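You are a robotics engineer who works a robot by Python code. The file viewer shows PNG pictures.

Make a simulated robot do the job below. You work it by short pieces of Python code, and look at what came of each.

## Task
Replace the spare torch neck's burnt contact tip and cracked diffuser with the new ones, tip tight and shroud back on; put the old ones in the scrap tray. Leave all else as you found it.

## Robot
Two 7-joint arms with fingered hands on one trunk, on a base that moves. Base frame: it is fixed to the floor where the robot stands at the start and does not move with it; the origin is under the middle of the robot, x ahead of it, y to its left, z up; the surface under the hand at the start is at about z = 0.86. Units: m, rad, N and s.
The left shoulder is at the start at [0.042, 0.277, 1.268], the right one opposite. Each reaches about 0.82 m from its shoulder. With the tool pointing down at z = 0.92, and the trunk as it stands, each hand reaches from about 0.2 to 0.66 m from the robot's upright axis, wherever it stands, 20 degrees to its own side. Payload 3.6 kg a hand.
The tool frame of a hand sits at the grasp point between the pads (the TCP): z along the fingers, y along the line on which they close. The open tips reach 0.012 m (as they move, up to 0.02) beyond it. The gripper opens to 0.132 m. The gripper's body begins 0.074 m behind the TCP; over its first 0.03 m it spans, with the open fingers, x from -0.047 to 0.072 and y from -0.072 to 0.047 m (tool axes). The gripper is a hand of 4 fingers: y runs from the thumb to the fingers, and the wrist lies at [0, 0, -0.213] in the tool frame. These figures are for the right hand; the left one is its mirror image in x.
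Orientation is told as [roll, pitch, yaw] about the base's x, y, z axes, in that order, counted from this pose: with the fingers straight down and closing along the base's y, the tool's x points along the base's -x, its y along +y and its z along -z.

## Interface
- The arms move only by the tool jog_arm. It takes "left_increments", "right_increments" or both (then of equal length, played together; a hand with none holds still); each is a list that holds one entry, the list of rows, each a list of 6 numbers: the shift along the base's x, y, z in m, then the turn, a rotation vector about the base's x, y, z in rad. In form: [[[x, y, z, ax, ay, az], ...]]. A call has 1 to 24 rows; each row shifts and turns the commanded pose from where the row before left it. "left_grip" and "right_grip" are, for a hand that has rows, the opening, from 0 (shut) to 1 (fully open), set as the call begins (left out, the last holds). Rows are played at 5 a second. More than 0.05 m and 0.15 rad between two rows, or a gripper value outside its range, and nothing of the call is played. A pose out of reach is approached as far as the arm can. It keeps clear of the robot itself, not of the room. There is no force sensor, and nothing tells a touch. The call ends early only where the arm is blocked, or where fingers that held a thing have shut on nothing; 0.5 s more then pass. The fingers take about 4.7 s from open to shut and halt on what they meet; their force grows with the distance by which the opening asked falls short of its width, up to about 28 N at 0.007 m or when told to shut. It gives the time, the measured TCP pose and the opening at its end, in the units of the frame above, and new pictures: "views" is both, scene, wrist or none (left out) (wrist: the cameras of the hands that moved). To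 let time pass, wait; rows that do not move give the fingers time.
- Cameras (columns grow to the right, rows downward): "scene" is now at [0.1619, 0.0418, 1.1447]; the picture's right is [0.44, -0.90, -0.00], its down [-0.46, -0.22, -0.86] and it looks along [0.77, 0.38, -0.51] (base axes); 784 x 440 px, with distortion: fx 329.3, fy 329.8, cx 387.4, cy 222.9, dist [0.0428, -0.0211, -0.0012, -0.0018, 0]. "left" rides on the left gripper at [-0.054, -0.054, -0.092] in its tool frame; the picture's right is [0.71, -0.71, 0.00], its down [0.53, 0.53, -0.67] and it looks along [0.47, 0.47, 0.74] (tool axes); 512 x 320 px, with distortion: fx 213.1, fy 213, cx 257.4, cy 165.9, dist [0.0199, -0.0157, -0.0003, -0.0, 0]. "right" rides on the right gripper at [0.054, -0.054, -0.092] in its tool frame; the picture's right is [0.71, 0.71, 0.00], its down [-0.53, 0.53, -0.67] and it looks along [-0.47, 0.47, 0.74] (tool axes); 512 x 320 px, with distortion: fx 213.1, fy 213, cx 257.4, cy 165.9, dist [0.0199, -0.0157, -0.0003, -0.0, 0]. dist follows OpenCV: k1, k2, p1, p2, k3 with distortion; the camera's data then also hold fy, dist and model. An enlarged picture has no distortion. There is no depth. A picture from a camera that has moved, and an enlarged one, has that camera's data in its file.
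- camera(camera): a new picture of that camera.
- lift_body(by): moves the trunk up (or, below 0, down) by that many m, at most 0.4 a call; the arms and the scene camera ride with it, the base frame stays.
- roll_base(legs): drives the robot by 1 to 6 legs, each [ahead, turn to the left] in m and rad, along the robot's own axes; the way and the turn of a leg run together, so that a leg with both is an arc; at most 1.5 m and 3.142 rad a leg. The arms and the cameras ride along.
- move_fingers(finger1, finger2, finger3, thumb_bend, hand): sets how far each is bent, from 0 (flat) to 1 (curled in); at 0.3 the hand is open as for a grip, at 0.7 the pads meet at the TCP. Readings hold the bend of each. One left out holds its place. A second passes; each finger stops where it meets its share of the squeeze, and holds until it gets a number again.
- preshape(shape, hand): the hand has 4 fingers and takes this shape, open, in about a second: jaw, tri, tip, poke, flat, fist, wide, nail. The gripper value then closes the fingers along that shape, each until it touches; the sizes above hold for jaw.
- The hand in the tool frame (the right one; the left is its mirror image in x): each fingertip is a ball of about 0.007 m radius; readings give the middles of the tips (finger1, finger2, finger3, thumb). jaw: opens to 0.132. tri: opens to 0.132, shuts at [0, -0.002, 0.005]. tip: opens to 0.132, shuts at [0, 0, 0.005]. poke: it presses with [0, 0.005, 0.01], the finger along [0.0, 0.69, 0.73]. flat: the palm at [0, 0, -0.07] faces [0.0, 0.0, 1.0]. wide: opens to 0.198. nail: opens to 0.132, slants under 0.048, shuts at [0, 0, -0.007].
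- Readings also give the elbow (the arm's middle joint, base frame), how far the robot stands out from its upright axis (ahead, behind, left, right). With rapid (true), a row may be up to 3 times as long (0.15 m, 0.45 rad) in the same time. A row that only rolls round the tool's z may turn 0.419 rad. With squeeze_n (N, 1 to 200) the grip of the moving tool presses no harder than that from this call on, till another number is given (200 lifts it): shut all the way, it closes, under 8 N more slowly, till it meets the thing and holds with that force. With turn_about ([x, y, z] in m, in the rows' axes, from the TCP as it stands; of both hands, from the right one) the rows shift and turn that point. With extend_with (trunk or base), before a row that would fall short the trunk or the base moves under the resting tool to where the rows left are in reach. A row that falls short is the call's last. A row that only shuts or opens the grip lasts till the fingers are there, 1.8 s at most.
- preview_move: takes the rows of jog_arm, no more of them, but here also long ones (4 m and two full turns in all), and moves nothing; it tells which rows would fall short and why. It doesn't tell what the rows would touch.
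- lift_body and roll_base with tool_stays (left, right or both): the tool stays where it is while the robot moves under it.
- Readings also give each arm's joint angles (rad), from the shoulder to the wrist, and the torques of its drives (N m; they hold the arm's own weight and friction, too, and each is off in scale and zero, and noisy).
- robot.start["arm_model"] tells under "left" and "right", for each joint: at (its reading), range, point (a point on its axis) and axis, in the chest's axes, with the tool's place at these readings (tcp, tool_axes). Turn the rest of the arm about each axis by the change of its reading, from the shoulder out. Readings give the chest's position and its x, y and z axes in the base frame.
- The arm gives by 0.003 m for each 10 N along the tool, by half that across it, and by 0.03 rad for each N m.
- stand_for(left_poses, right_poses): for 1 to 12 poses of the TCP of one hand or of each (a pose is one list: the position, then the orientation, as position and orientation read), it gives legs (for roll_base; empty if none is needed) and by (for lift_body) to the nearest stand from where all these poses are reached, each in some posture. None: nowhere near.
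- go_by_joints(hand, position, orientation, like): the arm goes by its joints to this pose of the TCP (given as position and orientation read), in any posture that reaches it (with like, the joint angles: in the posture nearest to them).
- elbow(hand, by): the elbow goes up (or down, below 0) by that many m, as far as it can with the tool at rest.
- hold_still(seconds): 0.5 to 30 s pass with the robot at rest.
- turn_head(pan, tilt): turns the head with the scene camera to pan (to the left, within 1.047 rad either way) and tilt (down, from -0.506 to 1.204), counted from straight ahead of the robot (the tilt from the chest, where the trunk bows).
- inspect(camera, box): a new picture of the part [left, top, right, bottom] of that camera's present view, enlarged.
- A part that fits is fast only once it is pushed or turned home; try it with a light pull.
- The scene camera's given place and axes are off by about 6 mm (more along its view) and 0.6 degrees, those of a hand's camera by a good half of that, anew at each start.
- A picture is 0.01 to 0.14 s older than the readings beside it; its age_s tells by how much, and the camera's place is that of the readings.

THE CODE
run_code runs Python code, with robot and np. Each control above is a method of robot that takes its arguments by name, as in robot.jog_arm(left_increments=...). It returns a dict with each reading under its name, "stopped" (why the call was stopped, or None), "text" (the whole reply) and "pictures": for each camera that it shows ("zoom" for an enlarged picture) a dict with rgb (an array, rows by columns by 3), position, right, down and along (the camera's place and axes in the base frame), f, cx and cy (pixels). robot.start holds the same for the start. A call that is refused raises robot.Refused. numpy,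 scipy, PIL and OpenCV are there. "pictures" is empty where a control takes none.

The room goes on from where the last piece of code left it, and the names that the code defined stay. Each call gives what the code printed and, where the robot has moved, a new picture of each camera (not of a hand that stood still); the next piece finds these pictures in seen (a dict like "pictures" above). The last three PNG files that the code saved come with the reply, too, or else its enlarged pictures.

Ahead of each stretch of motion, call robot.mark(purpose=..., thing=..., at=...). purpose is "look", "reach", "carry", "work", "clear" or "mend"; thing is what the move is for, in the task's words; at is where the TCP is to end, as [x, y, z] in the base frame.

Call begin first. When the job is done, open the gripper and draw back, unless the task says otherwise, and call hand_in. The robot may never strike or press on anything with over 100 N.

Request:
begin()

```text
The code runs in /workdir/runs/start0.
t: 0.0
left_position: [0.4276, 0.2189, 1.191]
left_orientation: [0.001, 0.001, 0.0]
left_grip_width: 0.1321
left_shape: jaw
left_bend: [0.3, 0.3, 0.3, 0.3]
left_fingertips: [[-0.0735, 0.0, 0.0047], [-0.0004, 0.0726, 0.005], [0.0729, 0.0004, 0.0052], [-0.0002, -0.0734, 0.0051]]
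left_joint angles: [1.581, 1.068, -1.086, 1.831, -1.293, 1.77, -0.426]
left_joint torques: [12.08, 4.39, 5.7, -2.11, -0.11, -0.08, 0.05]
left_elbow: [0.2847, 0.4596, 1.3401]
right_position: [0.4056, -0.1048, 1.1991]
right_orientation: [0.0, 0.001, 0.0]
right_grip_width: 0.1318
right_shape: jaw
right_bend: [0.3, 0.3, 0.3, 0.3]
right_fingertips: [[0.0725, 0.0006, 0.0053], [-0.0002, 0.0719, 0.0052], [-0.072, -0.0001, 0.0048], [-0.0002, -0.0729, 0.0048]]
right_joint angles: [1.962, 0.855, -1.466, 1.773, -1.096, 1.508, 2.859]
right_joint torques: [13.71, 4.01, 5.12, -1.67, 0.12, 0.17, 0.08]
right_elbow: [0.3007, -0.3741, 1.4198]
trunk travel left (down, up): [-0.525, 0.151]
robot x, y, heading: [-0.0016, 0.0021, -0.004]
stands out: [0.508, 0.253, 0.526, 0.438]
chest position: [0.0024, -0.0004, 1.2482]
chest axes: [[1.0, -0.0001, -0.0075], [0.0001, 1.0, 0.0], [0.0075, 0.0, 1.0]]
head pan, tilt: [0.454, 0.534]
at 0 s; pictures: scene, right, left
```

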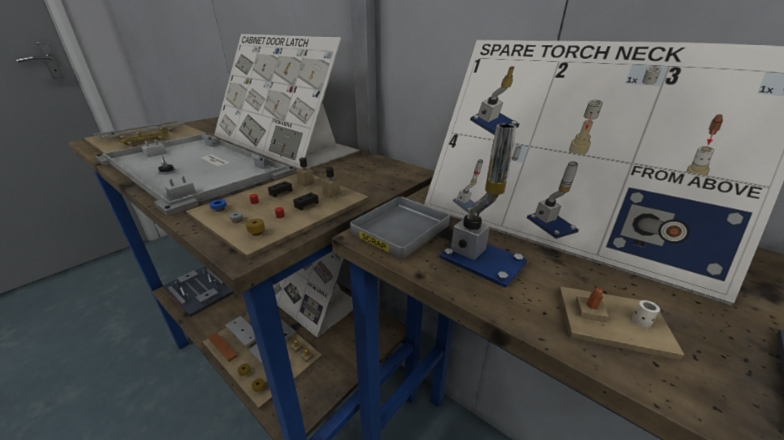

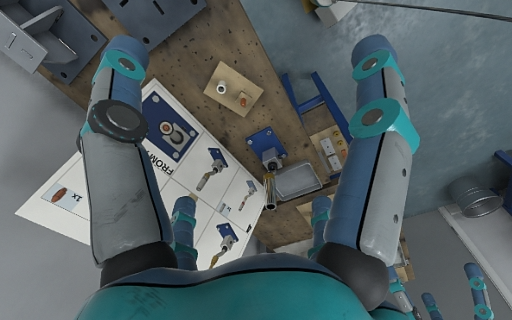

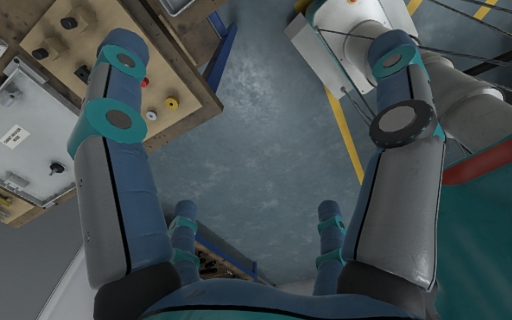

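```python
import os, json
from PIL import Image
print(os.getcwd())
print(robot.start.keys())
print(robot.start['arm_model'])
for k,v in robot.start['pictures'].items():
    print(k,{a:b for a,b in v.items() if a!='rgb'})
def save(p,name):
    Image.fromarray(p['rgb']).save(name)
r=robot.inspect(camera='scene',box=[420,30,784,310]); z1=r['pictures']['zoom']; print(z1['rgb'].shape,r['text'])
r=robot.inspect(camera='scene',box=[410,110,570,290]); z2=r['pictures']['zoom']
r=robot.inspect(camera='scene',box=[550,270,690,365]); z3=r['pictures']['zoom']
```

```text
/workdir/runs/start0
dict_keys(['stopped', 'text', 't', 'left_position', 'left_orientation', 'left_grip_width', 'left_shape', 'left_bend', 'left_fingertips', 'left_joint angles', 'left_joint torques', 'left_elbow', 'right_position', 'right_orientation', 'right_grip_width', 'right_shape', 'right_bend', 'right_fingertips', 'right_joint angles', 'right_joint torques', 'right_elbow', 'trunk travel left (down, up)', 'robot x, y, heading', 'stands out', 'chest position', 'chest axes', 'head pan, tilt', 'pictures', 'arm_model'])
{'left': {'at': [1.58214, 1.06884, -1.08629, 1.83155, -1.29346, 1.76889, -0.42569], 'range': [[-1.15192, 2.96706], [-0.40143, 2.56563], [-2.56563, 2.56563], [0.03491, 2.51327], [-2.86234, 2.86234], [-2.00713, 2.00713], [-3.00197, 3.00197]], 'point': [[0.0188, 0.2146, 0.0015], [0.0389, 0.2766, 0.0209], [0.1062, 0.3385, 0.041], [0.2809, 0.4613, 0.0954], [0.3429, 0.392, 0.1218], [0.422, 0.2172, 0.161], [0.4224, 0.2172, 0.106]], 'axis': [[0.0003, -0.9553, -0.2955], [-0.0122, -0.2955, 0.9553], [-0.7185, -0.6618, -0.2139], [0.3347, -0.0594, -0.9405], [-0.4038, 0.8927, -0.2001], [0.9105, 0.4134, 0.0068], [-0.0076, 0.0002, 1.0]], 'slides': [False, False, False, False, False, False, False], 'tcp': [0.4236,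 0.2172, -0.0519], 'tool_axes': [[-1.0, -0.0006, -0.0076], [-0.0006, 1.0, -0.0002], [0.0076, -0.0002, -1.0]]}, 'right': {'at': [1.96123, 0.85521, -1.46555, 1.77273, -1.09572, 1.50866, 2.85955], 'range': [[-1.15192, 2.96706], [-0.40143, 2.56563], [-2.56563, 2.56563], [0.03491, 2.51327], [-2.86234, 2.86234], [-2.00713, 2.00713], [-3.00197, 3.00197]], 'point': [[0.0188, -0.2146, 0.0015], [0.0374, -0.2744, 0.028], [0.1109, -0.3126, 0.0716], [0.2954, -0.3756, 0.1743], [0.3461, -0.2937, 0.1822], [0.4006, -0.106, 0.1705], [0.401, -0.106, 0.1155]], 'axis': [[-0.0003, -0.9553, 0.2955], [0.3815, -0.2733, -0.8831], [0.7854, -0.408, 0.4655], [-0.4306, 0.1802, 0.8844], [0.2782, 0.9587, -0.0599], [-0.9605, 0.2783, -0.0071], [0.0074, 0.0, -1.0]], 'slides': [False, False, False, False, False, False, False], 'tcp': [0.4022, -0.106, -0.0424], 'tool_axes': [[-1.0, -0.0001, -0.0074], [-0.0001, 1.0, 0.0], [0.0074, 0.0, -1.0]]}}
scene {'position': array([0.1619, 0.0418, 1.1447]), 'right': array([ 4.387e-01, -8.986e-01, -4.000e-04]), 'down': array([-0.4577, -0.2231, -0.8607]), 'along': array([ 0.7734,  0.3778, -0.5091]), 'f': 329.3, 'cx': 387.4, 'cy': 222.9, 'fy': 329.8, 'dist': array([ 0.0428, -0.0211, -0.0012, -0.0018,  0.    ]), 'model': 'radial', 'age_s': 0.029}
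right {'position': array([ 0.3519, -0.1596,  1.2927]), 'right': array([-0.7065,  0.7077,  0.0015]), 'down': array([0.5278, 0.5255, 0.6672]), 'along': array([ 0.4714,  0.4722, -0.7449]), 'f': 213.1, 'cx': 257.4, 'cy': 165.9, 'fy': 213.0, 'dist': array([ 0.0199, -0.0157, -0.0003, -0.    ,  0.    ]), 'model': 'radial', 'age_s': 0.042}
left {'position': array([0.4803, 0.1632, 1.283 ]), 'right': array([-0.7075, -0.7068,  0.0012]), 'down': array([-0.5248,  0.5264,  0.6689]), 'along': array([-0.4734,  0.4726, -0.7433]), 'f': 213.1, 'cx': 257.4, 'cy': 165.9, 'fy': 213.0, 'dist': array([ 0.0199, -0.0157, -0.0003, -0.    ,  0.    ]), 'model': 'radial', 'age_s': 0.02}
(443, 784, 3) 1.60 times; it has an f, cx and cy of its own
at 0 s; pictures: 002_zoom.png, 003_zoom.png, 004_zoom.png
```

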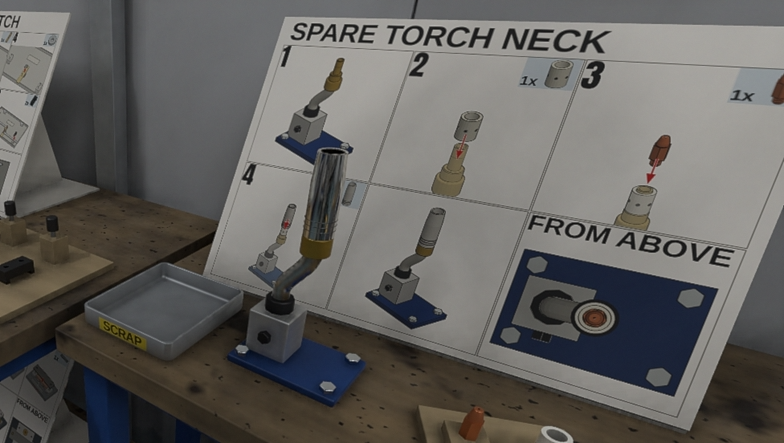

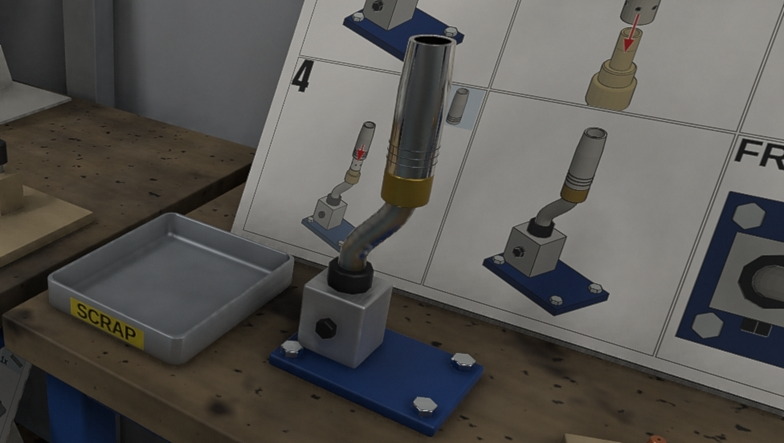

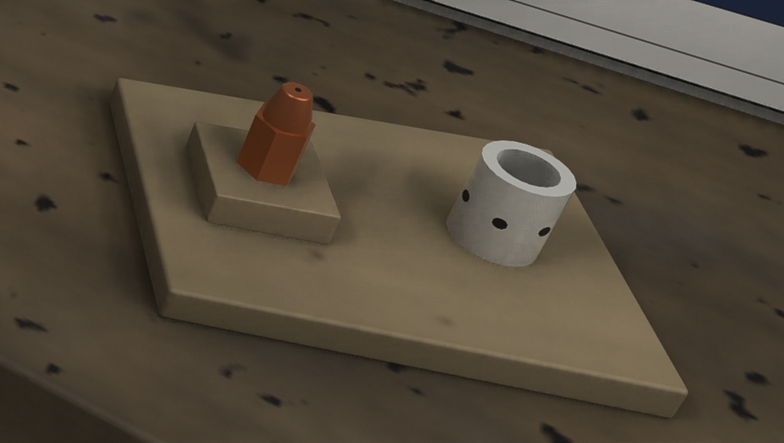

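```python
r=robot.inspect(camera='scene',box=[450,55,670,170]); 
r=robot.inspect(camera='scene',box=[640,55,784,190]); 
r=robot.inspect(camera='scene',box=[595,165,765,295]); 
```

```text
at 0 s; pictures: 005_zoom.png, 006_zoom.png, 007_zoom.png
```

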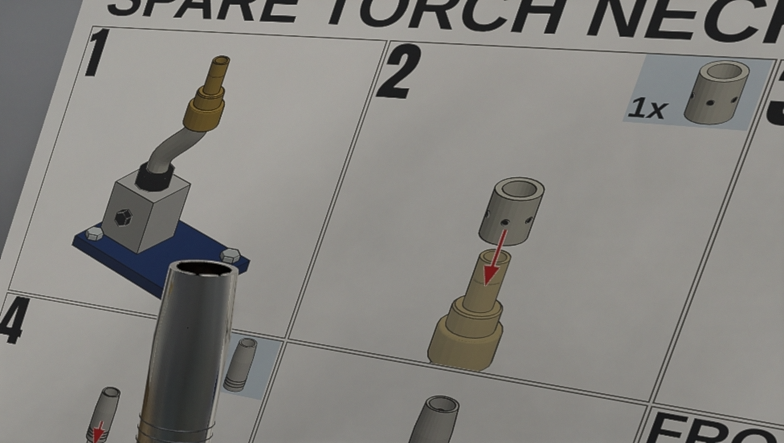

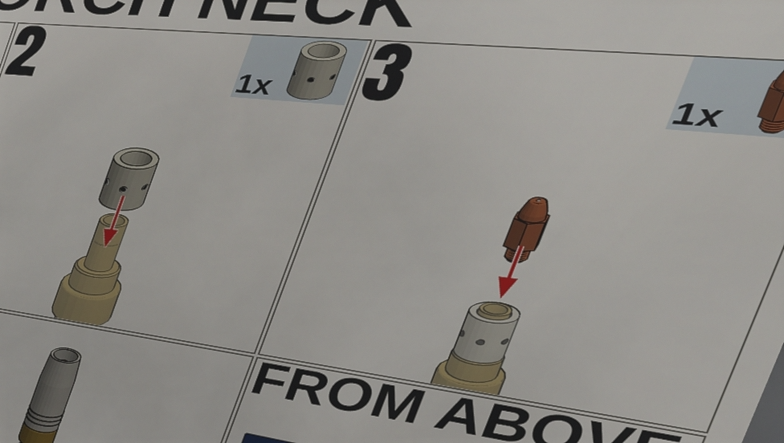

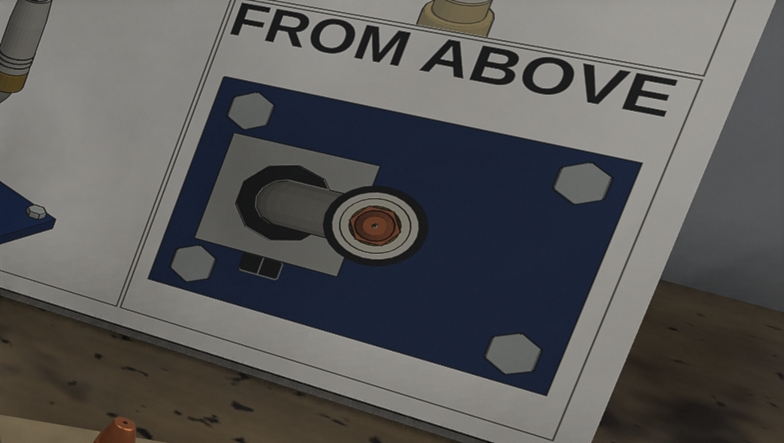

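```python
r=robot.inspect(camera='right',box=[225,120,335,220]); zr1=r['pictures']['zoom']
r=robot.inspect(camera='right',box=[195,55,275,125]); zr2=r['pictures']['zoom']
r=robot.inspect(camera='scene',box=[435,130,535,220]); 
```

```text
at 0 s; pictures: 008_zoom.png, 009_zoom.png, 010_zoom.png
```

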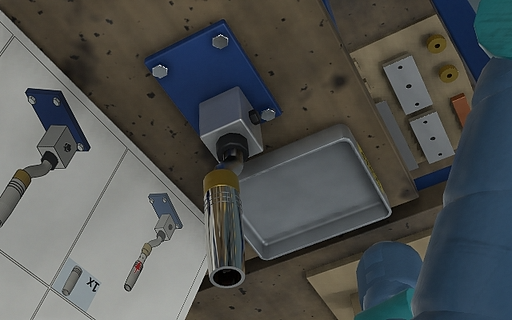

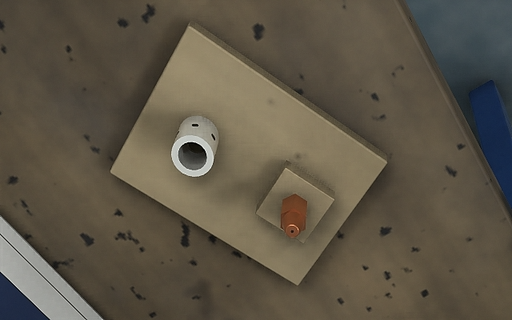

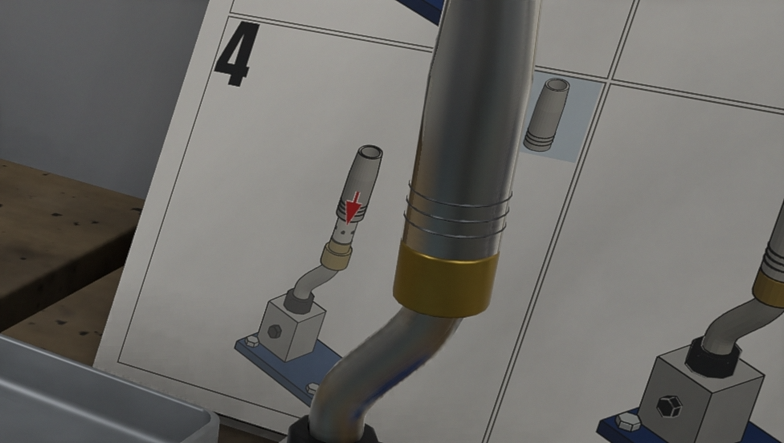

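```python
import cv2
from scipy.spatial.transform import Rotation as Rot
def ray(p,u,v):
    if 'dist' in p and p['dist'] is not None and np.any(p['dist']):
        K=np.array([[p['f'],0,p['cx']],[0,p.get('fy',p['f']),p['cy']],[0,0,1]])
        x,y=cv2.undistortPoints(np.array([[[u,v]]],float),K,np.array(p['dist']))[0,0]
    else:
        x=(u-p['cx'])/p['f']; y=(v-p['cy'])/p.get('fy',p['f'])
    d=np.array(p['along'])+x*np.array(p['right'])+y*np.array(p['down'])
    return np.array(p['position']),d/np.linalg.norm(d)
def tri(*obs):
    A=np.zeros((3,3));b=np.zeros(3);R=[]
    for p,u,v in obs:
        o,d=ray(p,u,v);M=np.eye(3)-np.outer(d,d);A+=M;b+=M@o;R.append((o,M))
    X=np.linalg.solve(A,b)
    return X.round(4),[round(float(np.linalg.norm(M@(X-o))),4) for o,M in R]
def onz(p,u,v,z):
    o,d=ray(p,u,v);return (o+d*(z-o[2])/d[2]).round(4)
def proj(p,X):
    q=np.array(X)-p['position'];x=q@p['right']/(q@p['along']);y=q@p['down']/(q@p['along'])
    if 'dist' in p and p['dist'] is not None:
        k1,k2,p1,p2,k3=p['dist'];r2=x*x+y*y;s=1+k1*r2+k2*r2*r2
        x,y=x*s+2*p1*x*y+p2*(r2+2*x*x),y*s+p1*(r2+2*y*y)+2*p2*x*y
    return np.array([p['cx']+p['f']*x,p['cy']+p.get('fy',p['f'])*y])
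print({a:b for a,b in z2.items() if a!='rgb'})
print('shroud top',tri((z2,431,40),(zr1,228,277)))
print('bolt near-left',tri((z2,291,346),(zr1,269,115)))
print('bolt near-right',tri((z2,426,404),(zr1,220,41)))
print('bolt far-right',tri((z2,463,359),(zr1,159,71)))
print('tip top',tri((z3,297,89),(zr2,292,231)))
print('diff top',tri((z3,529,167),(zr2,192,156)))
print('board corners',tri((z3,119,79),(zr2,298,285)),tri((z3,169,290),(zr2,387,162)),tri((z3,686,391),(zr2,191,25)))
print('block',tri((z3,196,123),(zr2,304,242)),tri((z3,215,194),(zr2,334,199)),tri((z3,340,216),(zr2,286,168)))
print('tray',tri((z2,170,213),(zr1,262,259)),tri((z2,49,272),(zr1,390,213)),tri((z2,181,338),(zr1,351,139)))
```

```text
{'position': array([0.1619, 0.0418, 1.1447]), 'right': array([ 4.387e-01, -8.986e-01, -4.000e-04]), 'down': array([-0.4577, -0.2231, -0.8607]), 'along': array([ 0.7734,  0.3778, -0.5091]), 'f': 815.5, 'cx': 139.8, 'cy': 277.5, 'age_s': 0.029}
shroud top (array([0.5617, 0.0872, 1.047 ]), [0.0006, 0.0006])
bolt near-left (array([0.5473, 0.1326, 0.87  ]), [0.0002, 0.0002])
bolt near-right (array([0.5272, 0.0536, 0.8705]), [0.0001, 0.0001])
bolt far-right (array([0.5787, 0.0413, 0.8693]), [0.0003, 0.0003])
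tip top (array([ 0.5076, -0.0437,  0.9002]), [0.0001, 0.0001])
diff top (array([ 0.5163, -0.0931,  0.8896]), [0.0004, 0.0004])
board corners (array([ 0.5395, -0.013 ,  0.8664]), [0.0005, 0.0005]) (array([ 0.467 , -0.026 ,  0.8661]), [0.0002, 0.0002]) (array([ 0.4832, -0.1234,  0.8678]), [0.0003, 0.0003])
block (array([ 0.5174, -0.029 ,  0.8757]), [0.0003, 0.0003]) (array([ 0.493 , -0.0333,  0.8753]), [0.0, 0.0]) (array([ 0.497 , -0.0585,  0.8763]), [0.0003, 0.0003])
tray (array([0.6666, 0.2626, 0.8745]), [0.0008, 0.0008]) (array([0.5398, 0.2894, 0.8815]), [0.0023, 0.0023]) (array([0.5104, 0.187 , 0.8834]), [0.0011, 0.0011])
at 0 s; pictures: none, as the robot has not moved
```

```python
S0=robot.start['pictures']['scene'];R0=robot.start['pictures']['right'];L0=robot.start['pictures']['left']
print('board bottom',onz(S0,425,205,.86),onz(S0,735,302,.86),tri((S0,735,302),(R0,152,78)))
print('tip icon',tri((S0,788,92),(R0,60,196)))
print('panel1 base',tri((S0,490,112),(R0,229,240)))
print('table edge',[onz(S0,u,v,.86) for u,v in [(333,239),(450,302),(600,388),(690,438)]])
print('other table',[onz(S0,u,v,.86) for u,v in [(235,280),(70,143),(432,172)]])
# shroud profile on its axis
def onaxis(p,u,v,xy):
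    o,d=ray(p,u,v);t=((np.array(xy)-o[:2])@d[:2])/(d[:2]@d[:2]);X=o+t*d
    n=np.array([-d[1],d[0]]);n/=np.linalg.norm(n)
    return round(float(X[2]),4),round(float((X[:2]-xy)@n),4)
N=np.array([0.5617,0.0872])
for uv in [(408,39),(454,41),(397,95),(446,97),(385,173),(432,177),(382,197),(429,202)]: print(uv,onaxis(z2,*uv,N))
o=[0,0,0]
print(robot.stand_for(left_poses=[[.562,.087,1.02]+o,[.562,.087,1.08]+o,[.58,.22,.89]+o,[.5076,-.0437,.885]+o,[.516,-.093,.88]+o],right_poses=[[.562,.087,1.02]+o,[.562,.087,1.14]+o])['text'])
print(robot.stand_for(right_poses=[[.562,.087,1.02]+o,[.562,.087,1.08]+o,[.58,.22,.89]+o,[.5076,-.0437,.885]+o,[.516,-.093,.88]+o],left_poses=[[.562,.087,1.02]+o,[.562,.087,1.14]+o])['text'])
r=robot.inspect(camera='right',box=[0,0,256,160]);r=robot.inspect(camera='left',box=[256,0,512,200]);r=robot.inspect(camera='right',box=[250,185,295,215]); zr3=r['pictures']['zoom']
```

```text
board bottom [0.6841 0.2187 0.86  ] [ 0.6091 -0.2014  0.86  ] (array([ 0.6054, -0.1986,  0.8628]), [0.0007, 0.0007])
tip icon (array([ 0.7389, -0.1964,  1.0792]), [0.0033, 0.0033])
panel1 base (array([0.7481, 0.1374, 1.0215]), [0.0007, 0.0007])
table edge [array([0.5126, 0.3079, 0.86  ]), array([0.4593, 0.1031, 0.86  ]), array([ 0.4138, -0.0511,  0.86  ]), array([ 0.3966, -0.1136,  0.86  ])]
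other table [array([0.3761, 0.3673, 0.86  ]), array([0.5982, 1.2252, 0.86  ]), array([0.8448, 0.2615, 0.86  ])]
(408, 39) (1.0472, 0.0106)
(454, 41) (1.0479, -0.0096)
(397, 95) (1.0204, 0.0114)
(446, 97) (1.0218, -0.0108)
(385, 173) (0.9799, 0.011)
(432, 177) (0.981, -0.0116)
(382, 197) (0.9666, 0.0105)
(429, 202) (0.9674, -0.0125)
legs: [[0.225, 0.0]]
by: 0.0
legs: [[0.3, 0.0], [0.0, 0.524]]
by: 0.1
at 0 s; pictures: scene, 013_zoom.png, 014_zoom.png, 015_zoom.png
```

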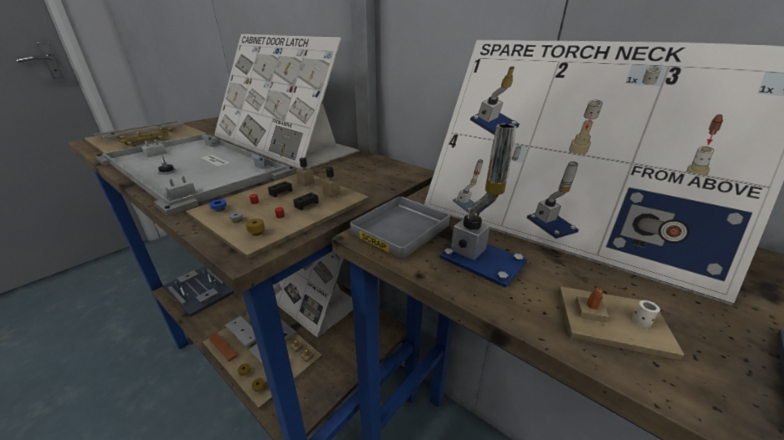

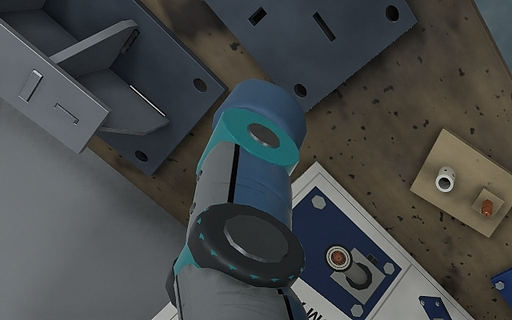

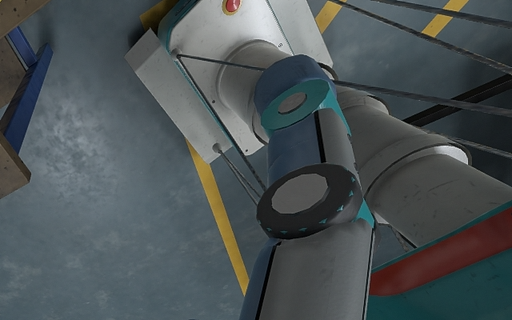

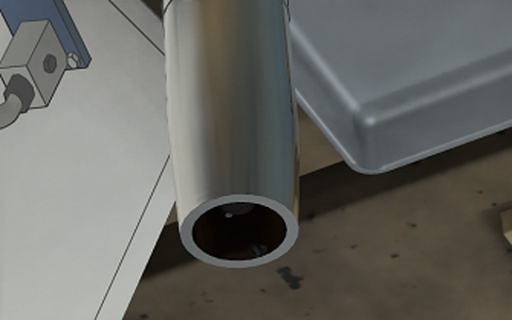

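```python
from scipy.optimize import least_squares
AM=robot.start['arm_model']
def fk(side,q,full=False):
    m=AM[side];R=np.eye(3);t=np.zeros(3);pts=[]
    for i in range(7):
        a=np.array(m['axis'][i]);a=a/np.linalg.norm(a);p=np.array(m['point'][i])
        pts.append(R@p+t)
        Ri=Rot.from_rotvec(a*(q[i]-m['at'][i])).as_matrix()
        t=t+R@(p-Ri@p);R=R@Ri
    P=R@np.array(m['tcp'])+t;A=R@np.array(m['tool_axes']).T
    return (P,A,pts) if full else (P,A)
D=np.diag([-1.,1,-1])
def toolR(rpy): return Rot.from_euler('xyz',rpy).as_matrix()@D
C0=np.array(robot.start['chest position'])
for dx in [.08,.1,.12,.14,.16]:
    out=[]
    for side,P in [('left',[.562,.087,1.02]),('left',[.58,.22,.89]),('left',[.5076,-.0437,.885]),('left',[.516,-.093,.88]),('right',[.562,.087,1.01]),('right',[.562,.087,1.10])]:
        w=np.array(P)+[-dx,0,.213]-C0
        out.append(round(float(np.linalg.norm(w-AM[side]['point'][1])),3))
    print(dx,out)
for s in AM:
    q=list(AM[s]['at'])
    for e in [0.035,.3,.6,.9,1.2]:
        q[3]=e;P,A,pts=fk(s,q,True);print(s,e,np.linalg.norm(pts[5]-pts[1]).round(3))
lp=np.array(robot.start['left_position']);rp=np.array(robot.start['right_position'])
for dx in [.12,.15]:
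    a=np.array([.562-dx,.087,1.10])
    print(robot.preview_move(right_increments=[[list(a-rp)+[0,0,0],[0,0,-.09,0,0,0]]],left_increments=[[[0,.1,0,0,0,0],[0]*6]])['text'])
print('base corner',[onz(L0,u,v,z) for u,v,z in [(345,112,.1),(345,112,.2),(284,30,.1),(310,27,.3)]])
```

```text
0.08 [0.481, 0.491, 0.53, 0.568, 0.574, 0.573]
0.1 [0.463, 0.472, 0.516, 0.555, 0.559, 0.557]
0.12 [0.445, 0.454, 0.502, 0.541, 0.544, 0.542]
0.14 [0.427, 0.436, 0.488, 0.529, 0.529, 0.528]
0.16 [0.409, 0.417, 0.475, 0.516, 0.515, 0.513]
left 0.035 0.601
left 0.3 0.602
left 0.6 0.591
left 0.9 0.566
left 1.2 0.528
right 0.035 0.601
right 0.3 0.602
right 0.6 0.59
right 0.9 0.566
right 1.2 0.528
every row is in reach
left fingertips at the last pose, as now bent (base frame): [[0.499, 0.317, 1.187], [0.426, 0.39, 1.187], [0.353, 0.317, 1.187], [0.426, 0.244, 1.187]]
right fingertips at the last pose, as now bent (base frame): [[0.369, 0.086, 1.008], [0.441, 0.158, 1.008], [0.513, 0.086, 1.008], [0.441, 0.013, 1.008]]
every row is in reach
left fingertips at the last pose, as now bent (base frame): [[0.499, 0.317, 1.187], [0.426, 0.39, 1.187], [0.353, 0.317, 1.187], [0.426, 0.244, 1.187]]
right fingertips at the last pose, as now bent (base frame): [[0.339, 0.086, 1.008], [0.411, 0.158, 1.008], [0.483, 0.086, 1.008], [0.411, 0.013, 1.008]]
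base corner [array([-0.3386,  0.2288,  0.1   ]), array([-0.2694,  0.2233,  0.2   ]), array([0.2488, 0.215 , 0.1   ]), array([0.2238, 0.1283, 0.3   ])]
at 0 s; pictures: scene
```

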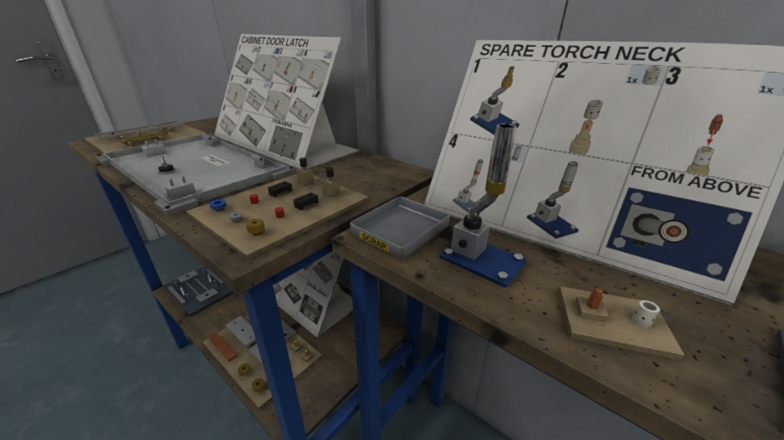

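```python
robot.mark(purpose='reach',thing='spare torch neck',at=[0.536,-0.105,1.199])
r=robot.roll_base(legs=[[0.13,0.0]]);print(r['text'])
S1=r['pictures']['scene']
robot.mark(purpose='look',thing='spare torch neck',at=r['right_position'])
r=robot.turn_head(pan=0.08,tilt=0.6);print(r['text']);last=r
S2=r['pictures']['scene'];print({a:b for a,b in S2.items() if a!='rgb'})
```

```text
t: 1.9
left_position: [0.557, 0.2187, 1.1918]
left_orientation: [0.0, -0.001, 0.003]
left_grip_width: 0.1321
left_shape: jaw
left_bend: [0.3, 0.3, 0.3, 0.3]
left_fingertips: [[-0.0735, 0.0, 0.0047], [-0.0004, 0.0726, 0.005], [0.0729, 0.0004, 0.0052], [-0.0002, -0.0734, 0.0051]]
left_joint angles: [1.583, 1.068, -1.086, 1.829, -1.293, 1.77, -0.428]
left_joint torques: [12.31, 4.8, 5.66, -2.53, -0.11, -0.04, 0.03]
left_elbow: [0.4121, 0.4616, 1.344]
right_position: [0.5353, -0.1051, 1.1998]
right_orientation: [-0.001, 0.0, 0.002]
right_grip_width: 0.1318
right_shape: jaw
right_bend: [0.3, 0.3, 0.3, 0.3]
right_fingertips: [[0.0725, 0.0006, 0.0053], [-0.0002, 0.0719, 0.0052], [-0.072, -0.0001, 0.0048], [-0.0002, -0.0729, 0.0048]]
right_joint angles: [1.96, 0.853, -1.466, 1.772, -1.096, 1.51, 2.859]
right_joint torques: [13.68, 4.58, 5.21, -1.93, 0.01, 0.11, 0.1]
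right_elbow: [0.4306, -0.3754, 1.4193]
trunk travel left (down, up): [-0.525, 0.151]
robot x, y, heading: [0.1309, -0.0021, 0.008]
stands out: [0.507, 0.261, 0.526, 0.438]
chest position: [0.133, -0.0003, 1.2477]
chest axes: [[1.0, 0.003, -0.0066], [-0.003, 1.0, 0.0], [0.0066, 0.0, 1.0]]
head pan, tilt: [0.454, 0.534]
t: 3.1
left_position: [0.5569, 0.2187, 1.1909]
left_orientation: [0.0, -0.001, 0.003]
left_grip_width: 0.1321
left_shape: jaw
left_bend: [0.3, 0.3, 0.3, 0.3]
left_fingertips: [[-0.0735, 0.0, 0.0047], [-0.0004, 0.0726, 0.005], [0.0729, 0.0004, 0.0052], [-0.0002, -0.0734, 0.0051]]
left_joint angles: [1.583, 1.068, -1.086, 1.829, -1.293, 1.77, -0.428]
left_joint torques: [12.02, 4.43, 5.68, -2.18, -0.11, -0.08, 0.05]
left_elbow: [0.4121, 0.4616, 1.344]
right_position: [0.5366, -0.1044, 1.2001]
right_orientation: [-0.001, 0.0, 0.002]
right_grip_width: 0.1318
right_shape: jaw
right_bend: [0.3, 0.3, 0.3, 0.3]
right_fingertips: [[0.0725, 0.0006, 0.0053], [-0.0002, 0.0719, 0.0052], [-0.072, -0.0001, 0.0048], [-0.0002, -0.0729, 0.0048]]
right_joint angles: [1.96, 0.853, -1.466, 1.772, -1.096, 1.51, 2.859]
right_joint torques: [13.55, 4.34, 4.85, -2.53, 0.08, 0.17, 0.05]
right_elbow: [0.4306, -0.3754, 1.4193]
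trunk travel left (down, up): [-0.525, 0.151]
robot x, y, heading: [0.1306, -0.002, 0.008]
stands out: [0.508, 0.258, 0.526, 0.438]
chest position: [0.1332, 0.0001, 1.2482]
chest axes: [[1.0, 0.0027, -0.0076], [-0.0027, 1.0, 0.0], [0.0076, 0.0, 1.0]]
head pan, tilt: [0.082, 0.599]
{'position': array([0.2997, 0.008 , 1.1386]), 'right': array([ 8.480e-02, -9.964e-01, -1.000e-04]), 'down': array([-0.5621, -0.0478, -0.8257]), 'along': array([ 0.8227,  0.07  , -0.5641]), 'f': 329.3, 'cx': 387.4, 'cy': 222.9, 'fy': 329.8, 'dist': array([ 0.0428, -0.0211, -0.0012, -0.0018,  0.    ]), 'model': 'radial', 'age_s': 0.021}
at 3 s; pictures: scene, right, left
```

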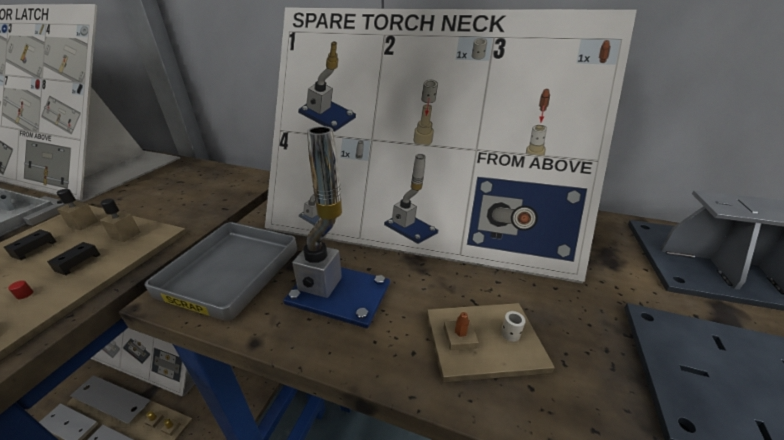

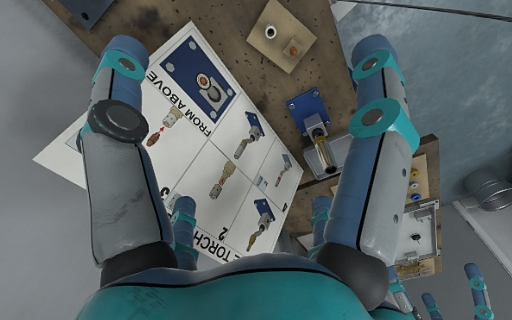

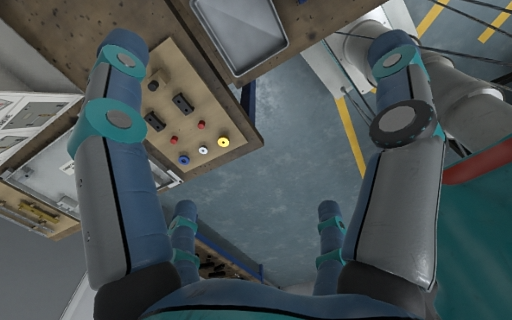

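```python
def zoom(cam,box): return robot.inspect(camera=cam,box=[int(round(b)) for b in box])['pictures']['zoom']
a1=zoom('scene',[270,118,380,228]);a2=zoom('scene',[430,295,545,360]);a3=zoom('right',[275,80,360,185])
```

```text
at 3 s; pictures: 023_zoom.png, 024_zoom.png, 025_zoom.png
```

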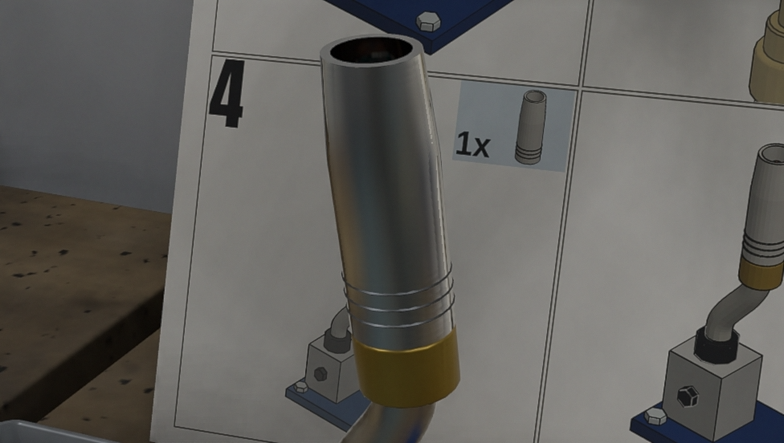

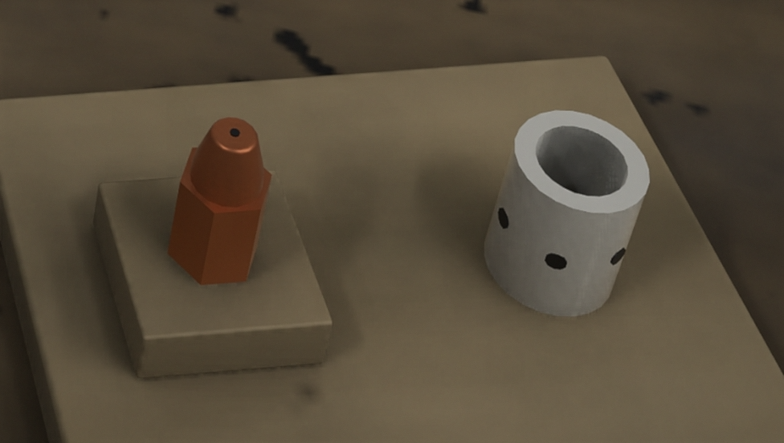

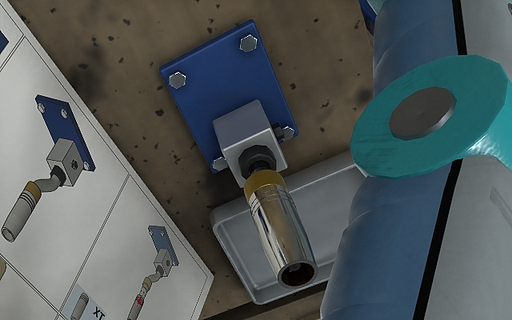

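```python
a4=zoom('right',[245,12,325,68]);a5=zoom('scene',[520,35,630,105]);a6=zoom('scene',[275,240,400,330])
```

```text
at 3 s; pictures: 026_zoom.png, 027_zoom.png, 028_zoom.png
```

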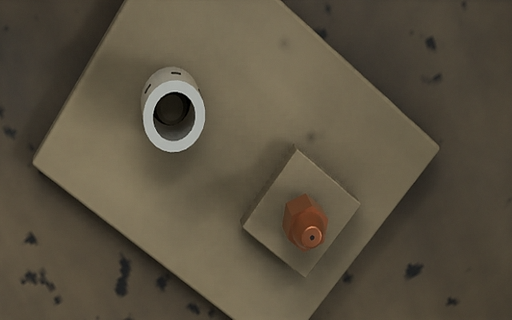

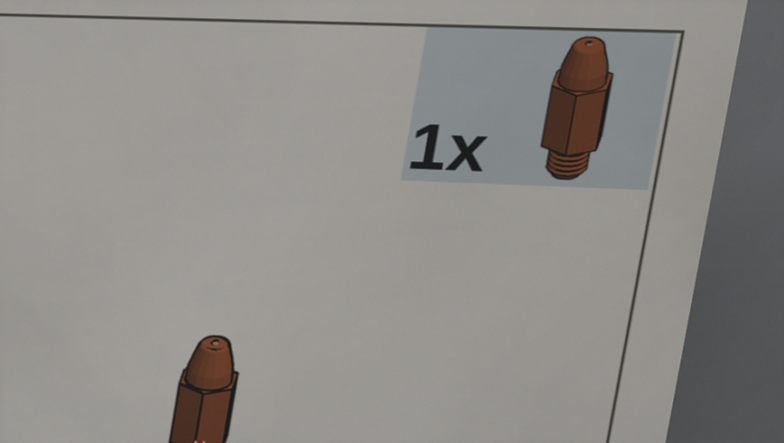

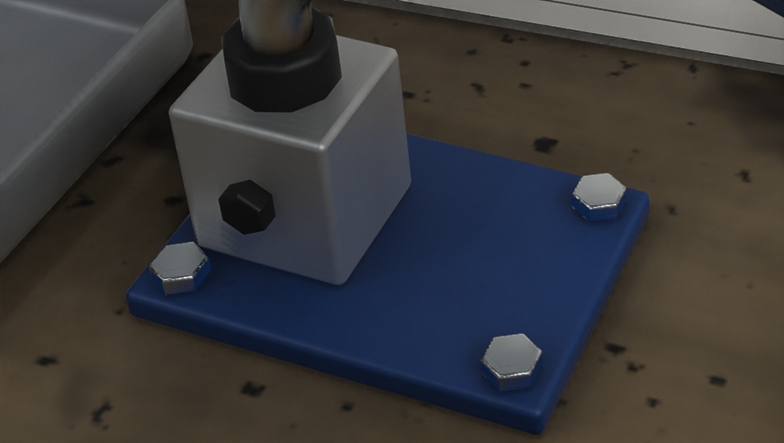

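```python
OBS={
'shroud':[(z2,431,40),(zr1,228,277),(zr3,239,231),(a1,372,50),(a3,297,274)],
'b1':[(z2,291,346),(zr1,269,115),(a6,179,259),(a3,288,133)],
'b2':[(z2,426,404),(zr1,220,41),(a6,512,354),(a3,249,44)],
'b3':[(z2,463,359),(zr1,159,71),(a6,600,190),(a3,177,80)],
'tip':[(z3,297,89),(zr2,292,231),(a2,234.5,132.5),(a4,312,237.5)],
'diff':[(z3,529,167),(zr2,192,156),(a2,581.5,161),(a4,173.5,116)],
'k1':[(z3,196,123),(zr2,304,242),(a2,101,184),(a4,306,276)],
'k2':[(z3,215,194),(zr2,334,199),(a2,145,336),(a4,360,204)],
'k3':[(z3,340,216),(zr2,286,168),(a2,331,321),(a4,298,150)]}
for k,o in OBS.items(): print(k,tri(*o[:2]),tri(*o[-2:]),tri(*o))
N=tri(*OBS['shroud'][-2:])[0][:2]
for uv in [(320,55),(424,46),(328,160),(439,150),(352,335),(454,325),(357,385),(459,375)]: print(uv,onaxis(a1,*uv,N))
T=tri(*OBS['tip'][-2:])[0];Df=tri(*OBS['diff'][-2:])[0]
print([onaxis(a2,*uv,Df[:2]) for uv in [(514,148),(649,176),(537,151),(627,171),(484,255),(611,285)]])
print([onaxis(a2,*uv,T[:2]) for uv in [(226,178),(213,251)]])
for uv in [(181,181),(215,211),(260,207),(271,174),(193,149)]: 
    X=onz(a2,*uv,onaxis(a2,226,178,T[:2])[0])[:2]-T[:2];print(np.linalg.norm(X).round(4),np.degrees(np.arctan2(X[1],X[0])).round(0))
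```

```text
shroud (array([0.5617, 0.0872, 1.047 ]), [0.0006, 0.0006]) (array([0.5618, 0.0852, 1.0471]), [0.0008, 0.0008]) (array([0.5619, 0.0863, 1.0469]), [0.0014, 0.0005, 0.0001, 0.0009, 0.0015])
b1 (array([0.5473, 0.1326, 0.87  ]), [0.0002, 0.0002]) (array([0.5457, 0.1306, 0.8714]), [0.0004, 0.0004]) (array([0.5464, 0.1316, 0.8707]), [0.0008, 0.0005, 0.0004, 0.001])
b2 (array([0.5272, 0.0536, 0.8705]), [0.0001, 0.0001]) (array([0.5269, 0.0536, 0.87  ]), [0.0, 0.0]) (array([0.527 , 0.0536, 0.8704]), [0.0002, 0.0002, 0.0003, 0.0001])
b3 (array([0.5787, 0.0413, 0.8693]), [0.0003, 0.0003]) (array([0.5777, 0.0403, 0.8694]), [0.0001, 0.0001]) (array([0.578 , 0.0407, 0.8695]), [0.0009, 0.0003, 0.0004, 0.0007])
tip (array([ 0.5076, -0.0437,  0.9002]), [0.0001, 0.0001]) (array([ 0.5074, -0.0448,  0.8993]), [0.0001, 0.0001]) (array([ 0.5075, -0.0442,  0.8999]), [0.0005, 0.0007, 0.0007, 0.0006])
diff (array([ 0.5163, -0.0931,  0.8896]), [0.0004, 0.0004]) (array([ 0.5162, -0.0943,  0.8882]), [0.0003, 0.0003]) (array([ 0.5162, -0.0937,  0.8892]), [0.0003, 0.001, 0.001, 0.0005])
k1 (array([ 0.5174, -0.029 ,  0.8757]), [0.0003, 0.0003]) (array([ 0.5173, -0.0301,  0.8751]), [0.0, 0.0]) (array([ 0.5173, -0.0296,  0.8755]), [0.0003, 0.0008, 0.0005, 0.0006])
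k2 (array([ 0.493 , -0.0333,  0.8753]), [0.0, 0.0]) (array([ 0.4928, -0.0345,  0.8746]), [0.0001, 0.0001]) (array([ 0.4928, -0.0339,  0.8751]), [0.0007, 0.0007, 0.0007, 0.0007])
k3 (array([ 0.497 , -0.0585,  0.8763]), [0.0003, 0.0003]) (array([ 0.497 , -0.0596,  0.8752]), [0.0003, 0.0003]) (array([ 0.497 , -0.059 ,  0.8759]), [0.0003, 0.0009, 0.0008, 0.0005])
(320, 55) (1.0476, 0.011)
(424, 46) (1.048, -0.01)
(328, 160) (1.0251, 0.0123)
(439, 150) (1.0253, -0.0111)
(352, 335) (0.9822, 0.0125)
(454, 325) (0.982, -0.0108)
(357, 385) (0.9686, 0.013)
(459, 375) (0.9683, -0.0109)
[(0.8859, 0.0085), (0.8906, -0.0087), (0.8869, 0.0055), (0.8897, -0.006), (0.8626, 0.0082), (0.8672, -0.0088)]
[(0.8901, -0.0001), (0.8746, -0.0003)]
0.0062 100.0
0.006 162.0
0.0061 -138.0
0.0064 -79.0
0.006 40.0
at 3 s; pictures: none, as the robot has not moved
```

```python
from scipy.interpolate import BSpline
def pose(side,r=None):
    r=r or last
    return np.array(r[side+'_position']),np.array(r[side+'_orientation'])
def tipsW(side,r=None):
    r=r or last;P,o=pose(side,r);return P+np.array(r[side+'_fingertips'])@toolR(o).T
def show(side,r=None):
    r=r or last
    print('t',r['t'],'stopped',r['stopped'],side,r[side+'_position'],r[side+'_orientation'],'w',r[side+'_grip_width'])
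    print('  tips',r[side+'_fingertips'],'mid',tipsW(side,r).mean(0).round(4))
    print('  q',r[side+'_joint angles'],'tau',r[side+'_joint torques'])
def ease(n,ramp=0.3):
    t=(np.arange(n)+.5)/n;v=np.minimum(1,np.minimum(t,1-t)/ramp);return np.r_[0,np.cumsum(v)/v.sum()]
def curve(pts,n,rot=(0,0,0),ramp=0.3,rot_end=1.0):
    pts=np.array(pts,float);k=min(2,len(pts)-1)
    kn=np.r_[[0]*k,np.linspace(0,1,len(pts)-k+1),[1]*k]
    X=BSpline(kn,pts,k)(np.linspace(0,1,400));L=np.r_[0,np.cumsum(np.linalg.norm(np.diff(X,axis=0),axis=1))]+np.arange(400)*1e-12
    s=ease(n,ramp);Y=np.array([np.interp(s*L[-1],L,X[:,i]) for i in range(3)]).T
    m=int(round(n*rot_end));sr=np.r_[np.diff(ease(m,min(ramp,.2))),np.zeros(n-m)]
    return np.c_[np.diff(Y,axis=0),np.outer(sr,rot)].tolist()
def jog(**k):
    global last
    for s in ('left','right'):
        if s in k: k[s+'_increments']=[k.pop(s)]
    last=robot.jog_arm(**k);return last
N=np.array([0.5618,0.0858])
rp,ro=pose('right');lp,lo=pose('left')
rr=curve([rp,[N[0],N[1]-.01,1.16],[N[0],N[1],1.075]],12,rot=(0,0,1.07))
ll=curve([lp,[0.54,0.29,1.16]],12,rot=(0,0,-1.3),ramp=.15)
print(robot.preview_move(right_increments=[rr],left_increments=[ll])['text'])
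robot.mark(purpose='reach',thing='shroud',at=[N[0],N[1],1.015])
jog(right=rr,left=ll,right_grip=0.38,left_grip=0.3);show('right');show('left')
```

```text
every row is in reach
left fingertips at the last pose, as now bent (base frame): [[0.558, 0.22, 1.156], [0.609, 0.31, 1.157], [0.519, 0.36, 1.157], [0.468, 0.27, 1.157]]
right fingertips at the last pose, as now bent (base frame): [[0.526, 0.022, 1.072], [0.497, 0.12, 1.071], [0.595, 0.149, 1.071], [0.625, 0.051, 1.071]]
t 6.6 stopped None right [0.5604, 0.085, 1.0771] [0.0, 0.001, 1.071] w 0.0503
  tips [[0.032, 0.0001, 0.0055], [-0.0002, 0.0326, 0.0052], [-0.0316, -0.0005, 0.005], [0.0002, -0.0322, 0.0051]] mid [0.5603 0.0849 1.0719]
  q [1.813, 0.176, -1.466, 1.192, -1.312, 1.433, 1.847] tau [15.34, 6.41, 4.96, -1.04, 0.0, 0.11, 0.05]
t 6.6 stopped None left [0.5385, 0.2891, 1.1621] [0.003, 0.0, -1.298] w 0.04
  tips [[-0.0257, -0.0011, 0.0048], [-0.0007, 0.026, 0.0048], [0.0264, 0.0003, 0.0052], [0.0, -0.0252, 0.005]] mid [0.5385 0.2891 1.1572]
  q [1.36, 1.255, -0.939, 1.96, -1.347, 1.782, -1.833] tau [11.04, 5.35, 5.62, -2.19, -0.04, -0.01, 0.07]
at 7 s; pictures: scene, right, left
```

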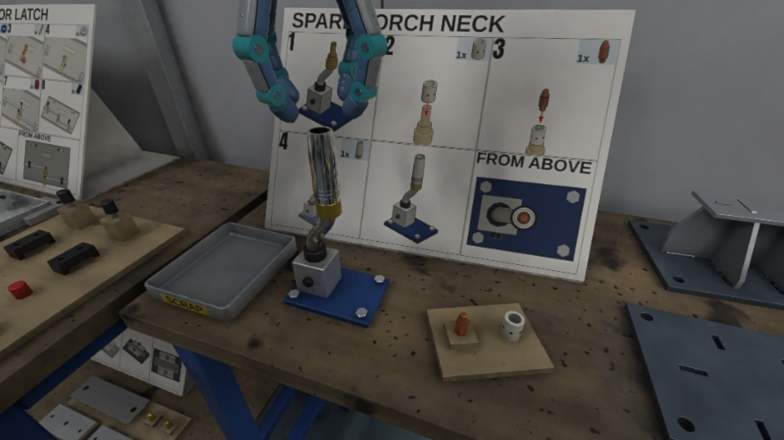

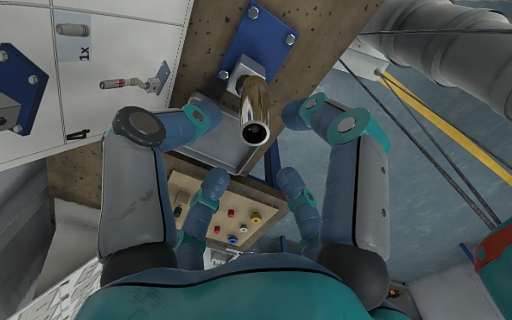

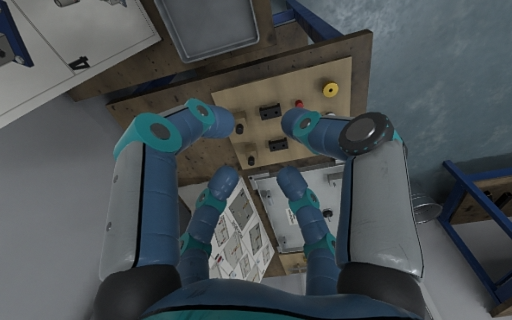

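```python
b1=zoom('right',[215,65,295,155]);b2=zoom('scene',[255,70,385,150])
print(last['right_position'],b1['position'])
```

```text
[0.5604, 0.085, 1.0771] [0.5821 0.0103 1.1701]
at 7 s; pictures: 032_zoom.png, 033_zoom.png
```

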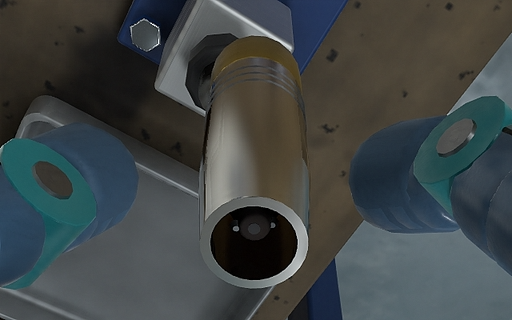

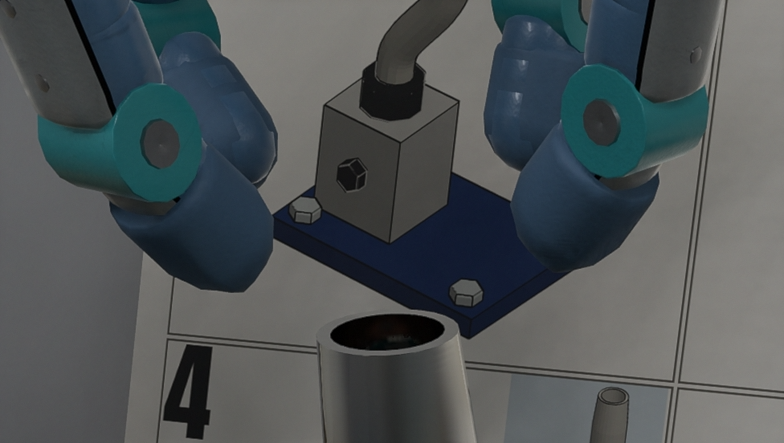

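```python
print(tri((b1,255,241.5),(b2,388,331.5)),tri((b1,255,241.5),(a1,372,50)))
print(onaxis(b1,254.5,229,tri((b1,255,241.5),(b2,388,331.5))[0][:2]))
for X in tipsW('right'): print(proj(b2,X).round(0),proj(b1,X).round(0))
```

```text
(array([0.5614, 0.0863, 1.0482]), [0.0007, 0.0007]) (array([0.5614, 0.0863, 1.0482]), [0.0007, 0.0007])
(1.0452, -0.0003)
[550. 202.] [419. 188.]
[192. 220.] [387. 411.]
[216. 133.] [139. 407.]
[521. 119.] [105. 187.]
at 7 s; pictures: none, as the robot has not moved
```

```python
Z=[[0.]*6]
jog(right=curve([[0,0,0],[.0008,.001,-.059]],5));show('right')
jog(right=Z,right_grip=0.0);show('right')
```

```text
t 8.1 stopped None right [0.5624, 0.0878, 1.0174] [0.0, 0.002, 1.071] w 0.0503
  tips [[0.032, 0.0001, 0.0055], [-0.0002, 0.0326, 0.0052], [-0.0316, -0.0005, 0.005], [0.0002, -0.0322, 0.0051]] mid [0.5623 0.0877 1.0122]
  q [1.728, 0.122, -1.531, 1.162, -1.372, 1.349, 1.845] tau [14.65, 6.24, 4.14, -0.54, -0.04, 0.06, 0.07]
t 10.2 stopped None right [0.5615, 0.0879, 1.0172] [0.0, 0.002, 1.069] w 0.0175
  tips [[0.0181, 0.0007, 0.0055], [-0.0003, 0.0186, 0.0041], [-0.0121, 0.0002, 0.0036], [-0.0001, -0.0119, 0.0042]] mid [0.5592 0.0876 1.0129]
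  q [1.73, 0.12, -1.531, 1.161, -1.372, 1.349, 1.847] tau [15.32, 5.82, 5.07, -0.91, 0.21, 0.75, -0.02]
at 10 s; pictures: scene, right
```

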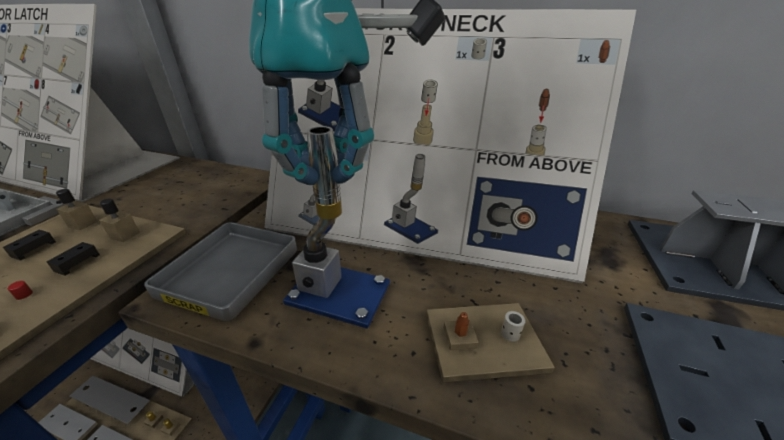

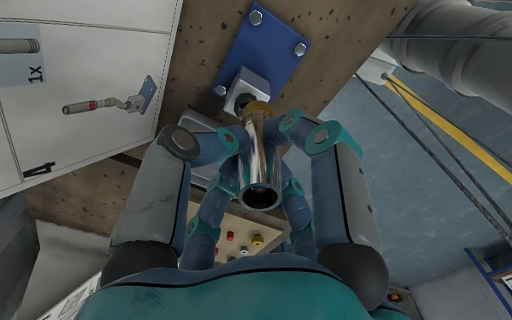

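```python
c1=zoom('right',[190,95,330,225]);c2=zoom('scene',[255,115,395,225])
r=robot.camera(camera='right');print(r['text']);print([k for k in r])
for X in tipsW('right'): print(proj(c2,X).round(0),proj(c1,X).round(0))
```

```text
taken
['stopped', 'text', 'taken', 'pictures']
[441. 245.] [314.  92.]
[317. 249.] [305. 181.]
[338. 203.] [220. 168.]
[415. 199.] [217. 110.]
at 10 s; pictures: 037_zoom.png, 038_zoom.png
```

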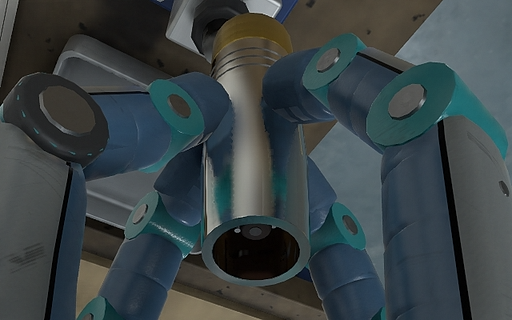

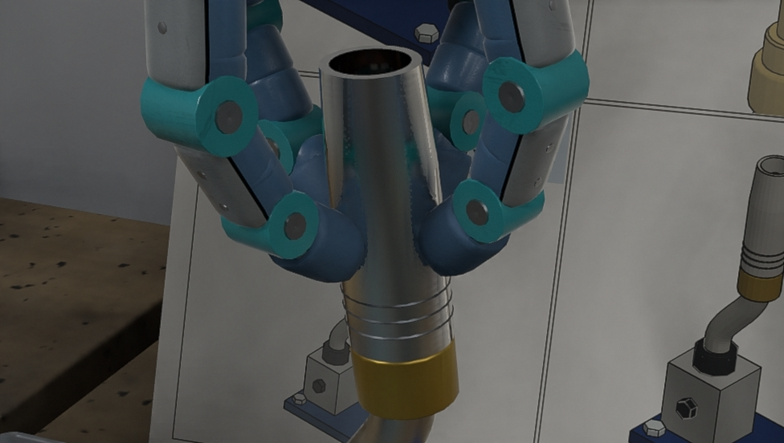

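```python
G_sh=dict(last)
robot.mark(purpose='work',thing='shroud',at=[N[0],N[1],1.10])
jog(right=curve([[0,0,0],[0,0,.02]],5));show('right')
c3=zoom('right',[190,95,330,225]);c4=zoom('scene',[255,105,395,225])
```

```text
t 11.7 stopped None right [0.5616, 0.0885, 1.0381] [-0.001, 0.0, 1.072] w 0.0177
  tips [[0.0181, 0.0007, 0.0055], [-0.0006, 0.017, 0.0042], [-0.011, 0.0003, 0.0043], [-0.0002, -0.0112, 0.0038]] mid [0.5594 0.0879 1.0336]
  q [1.759, 0.141, -1.508, 1.178, -1.353, 1.377, 1.848] tau [14.83, 6.13, 5.27, -0.97, 0.12, 0.22, 0.06]
at 12 s; pictures: scene, right, 041_zoom.png, 042_zoom.png
```

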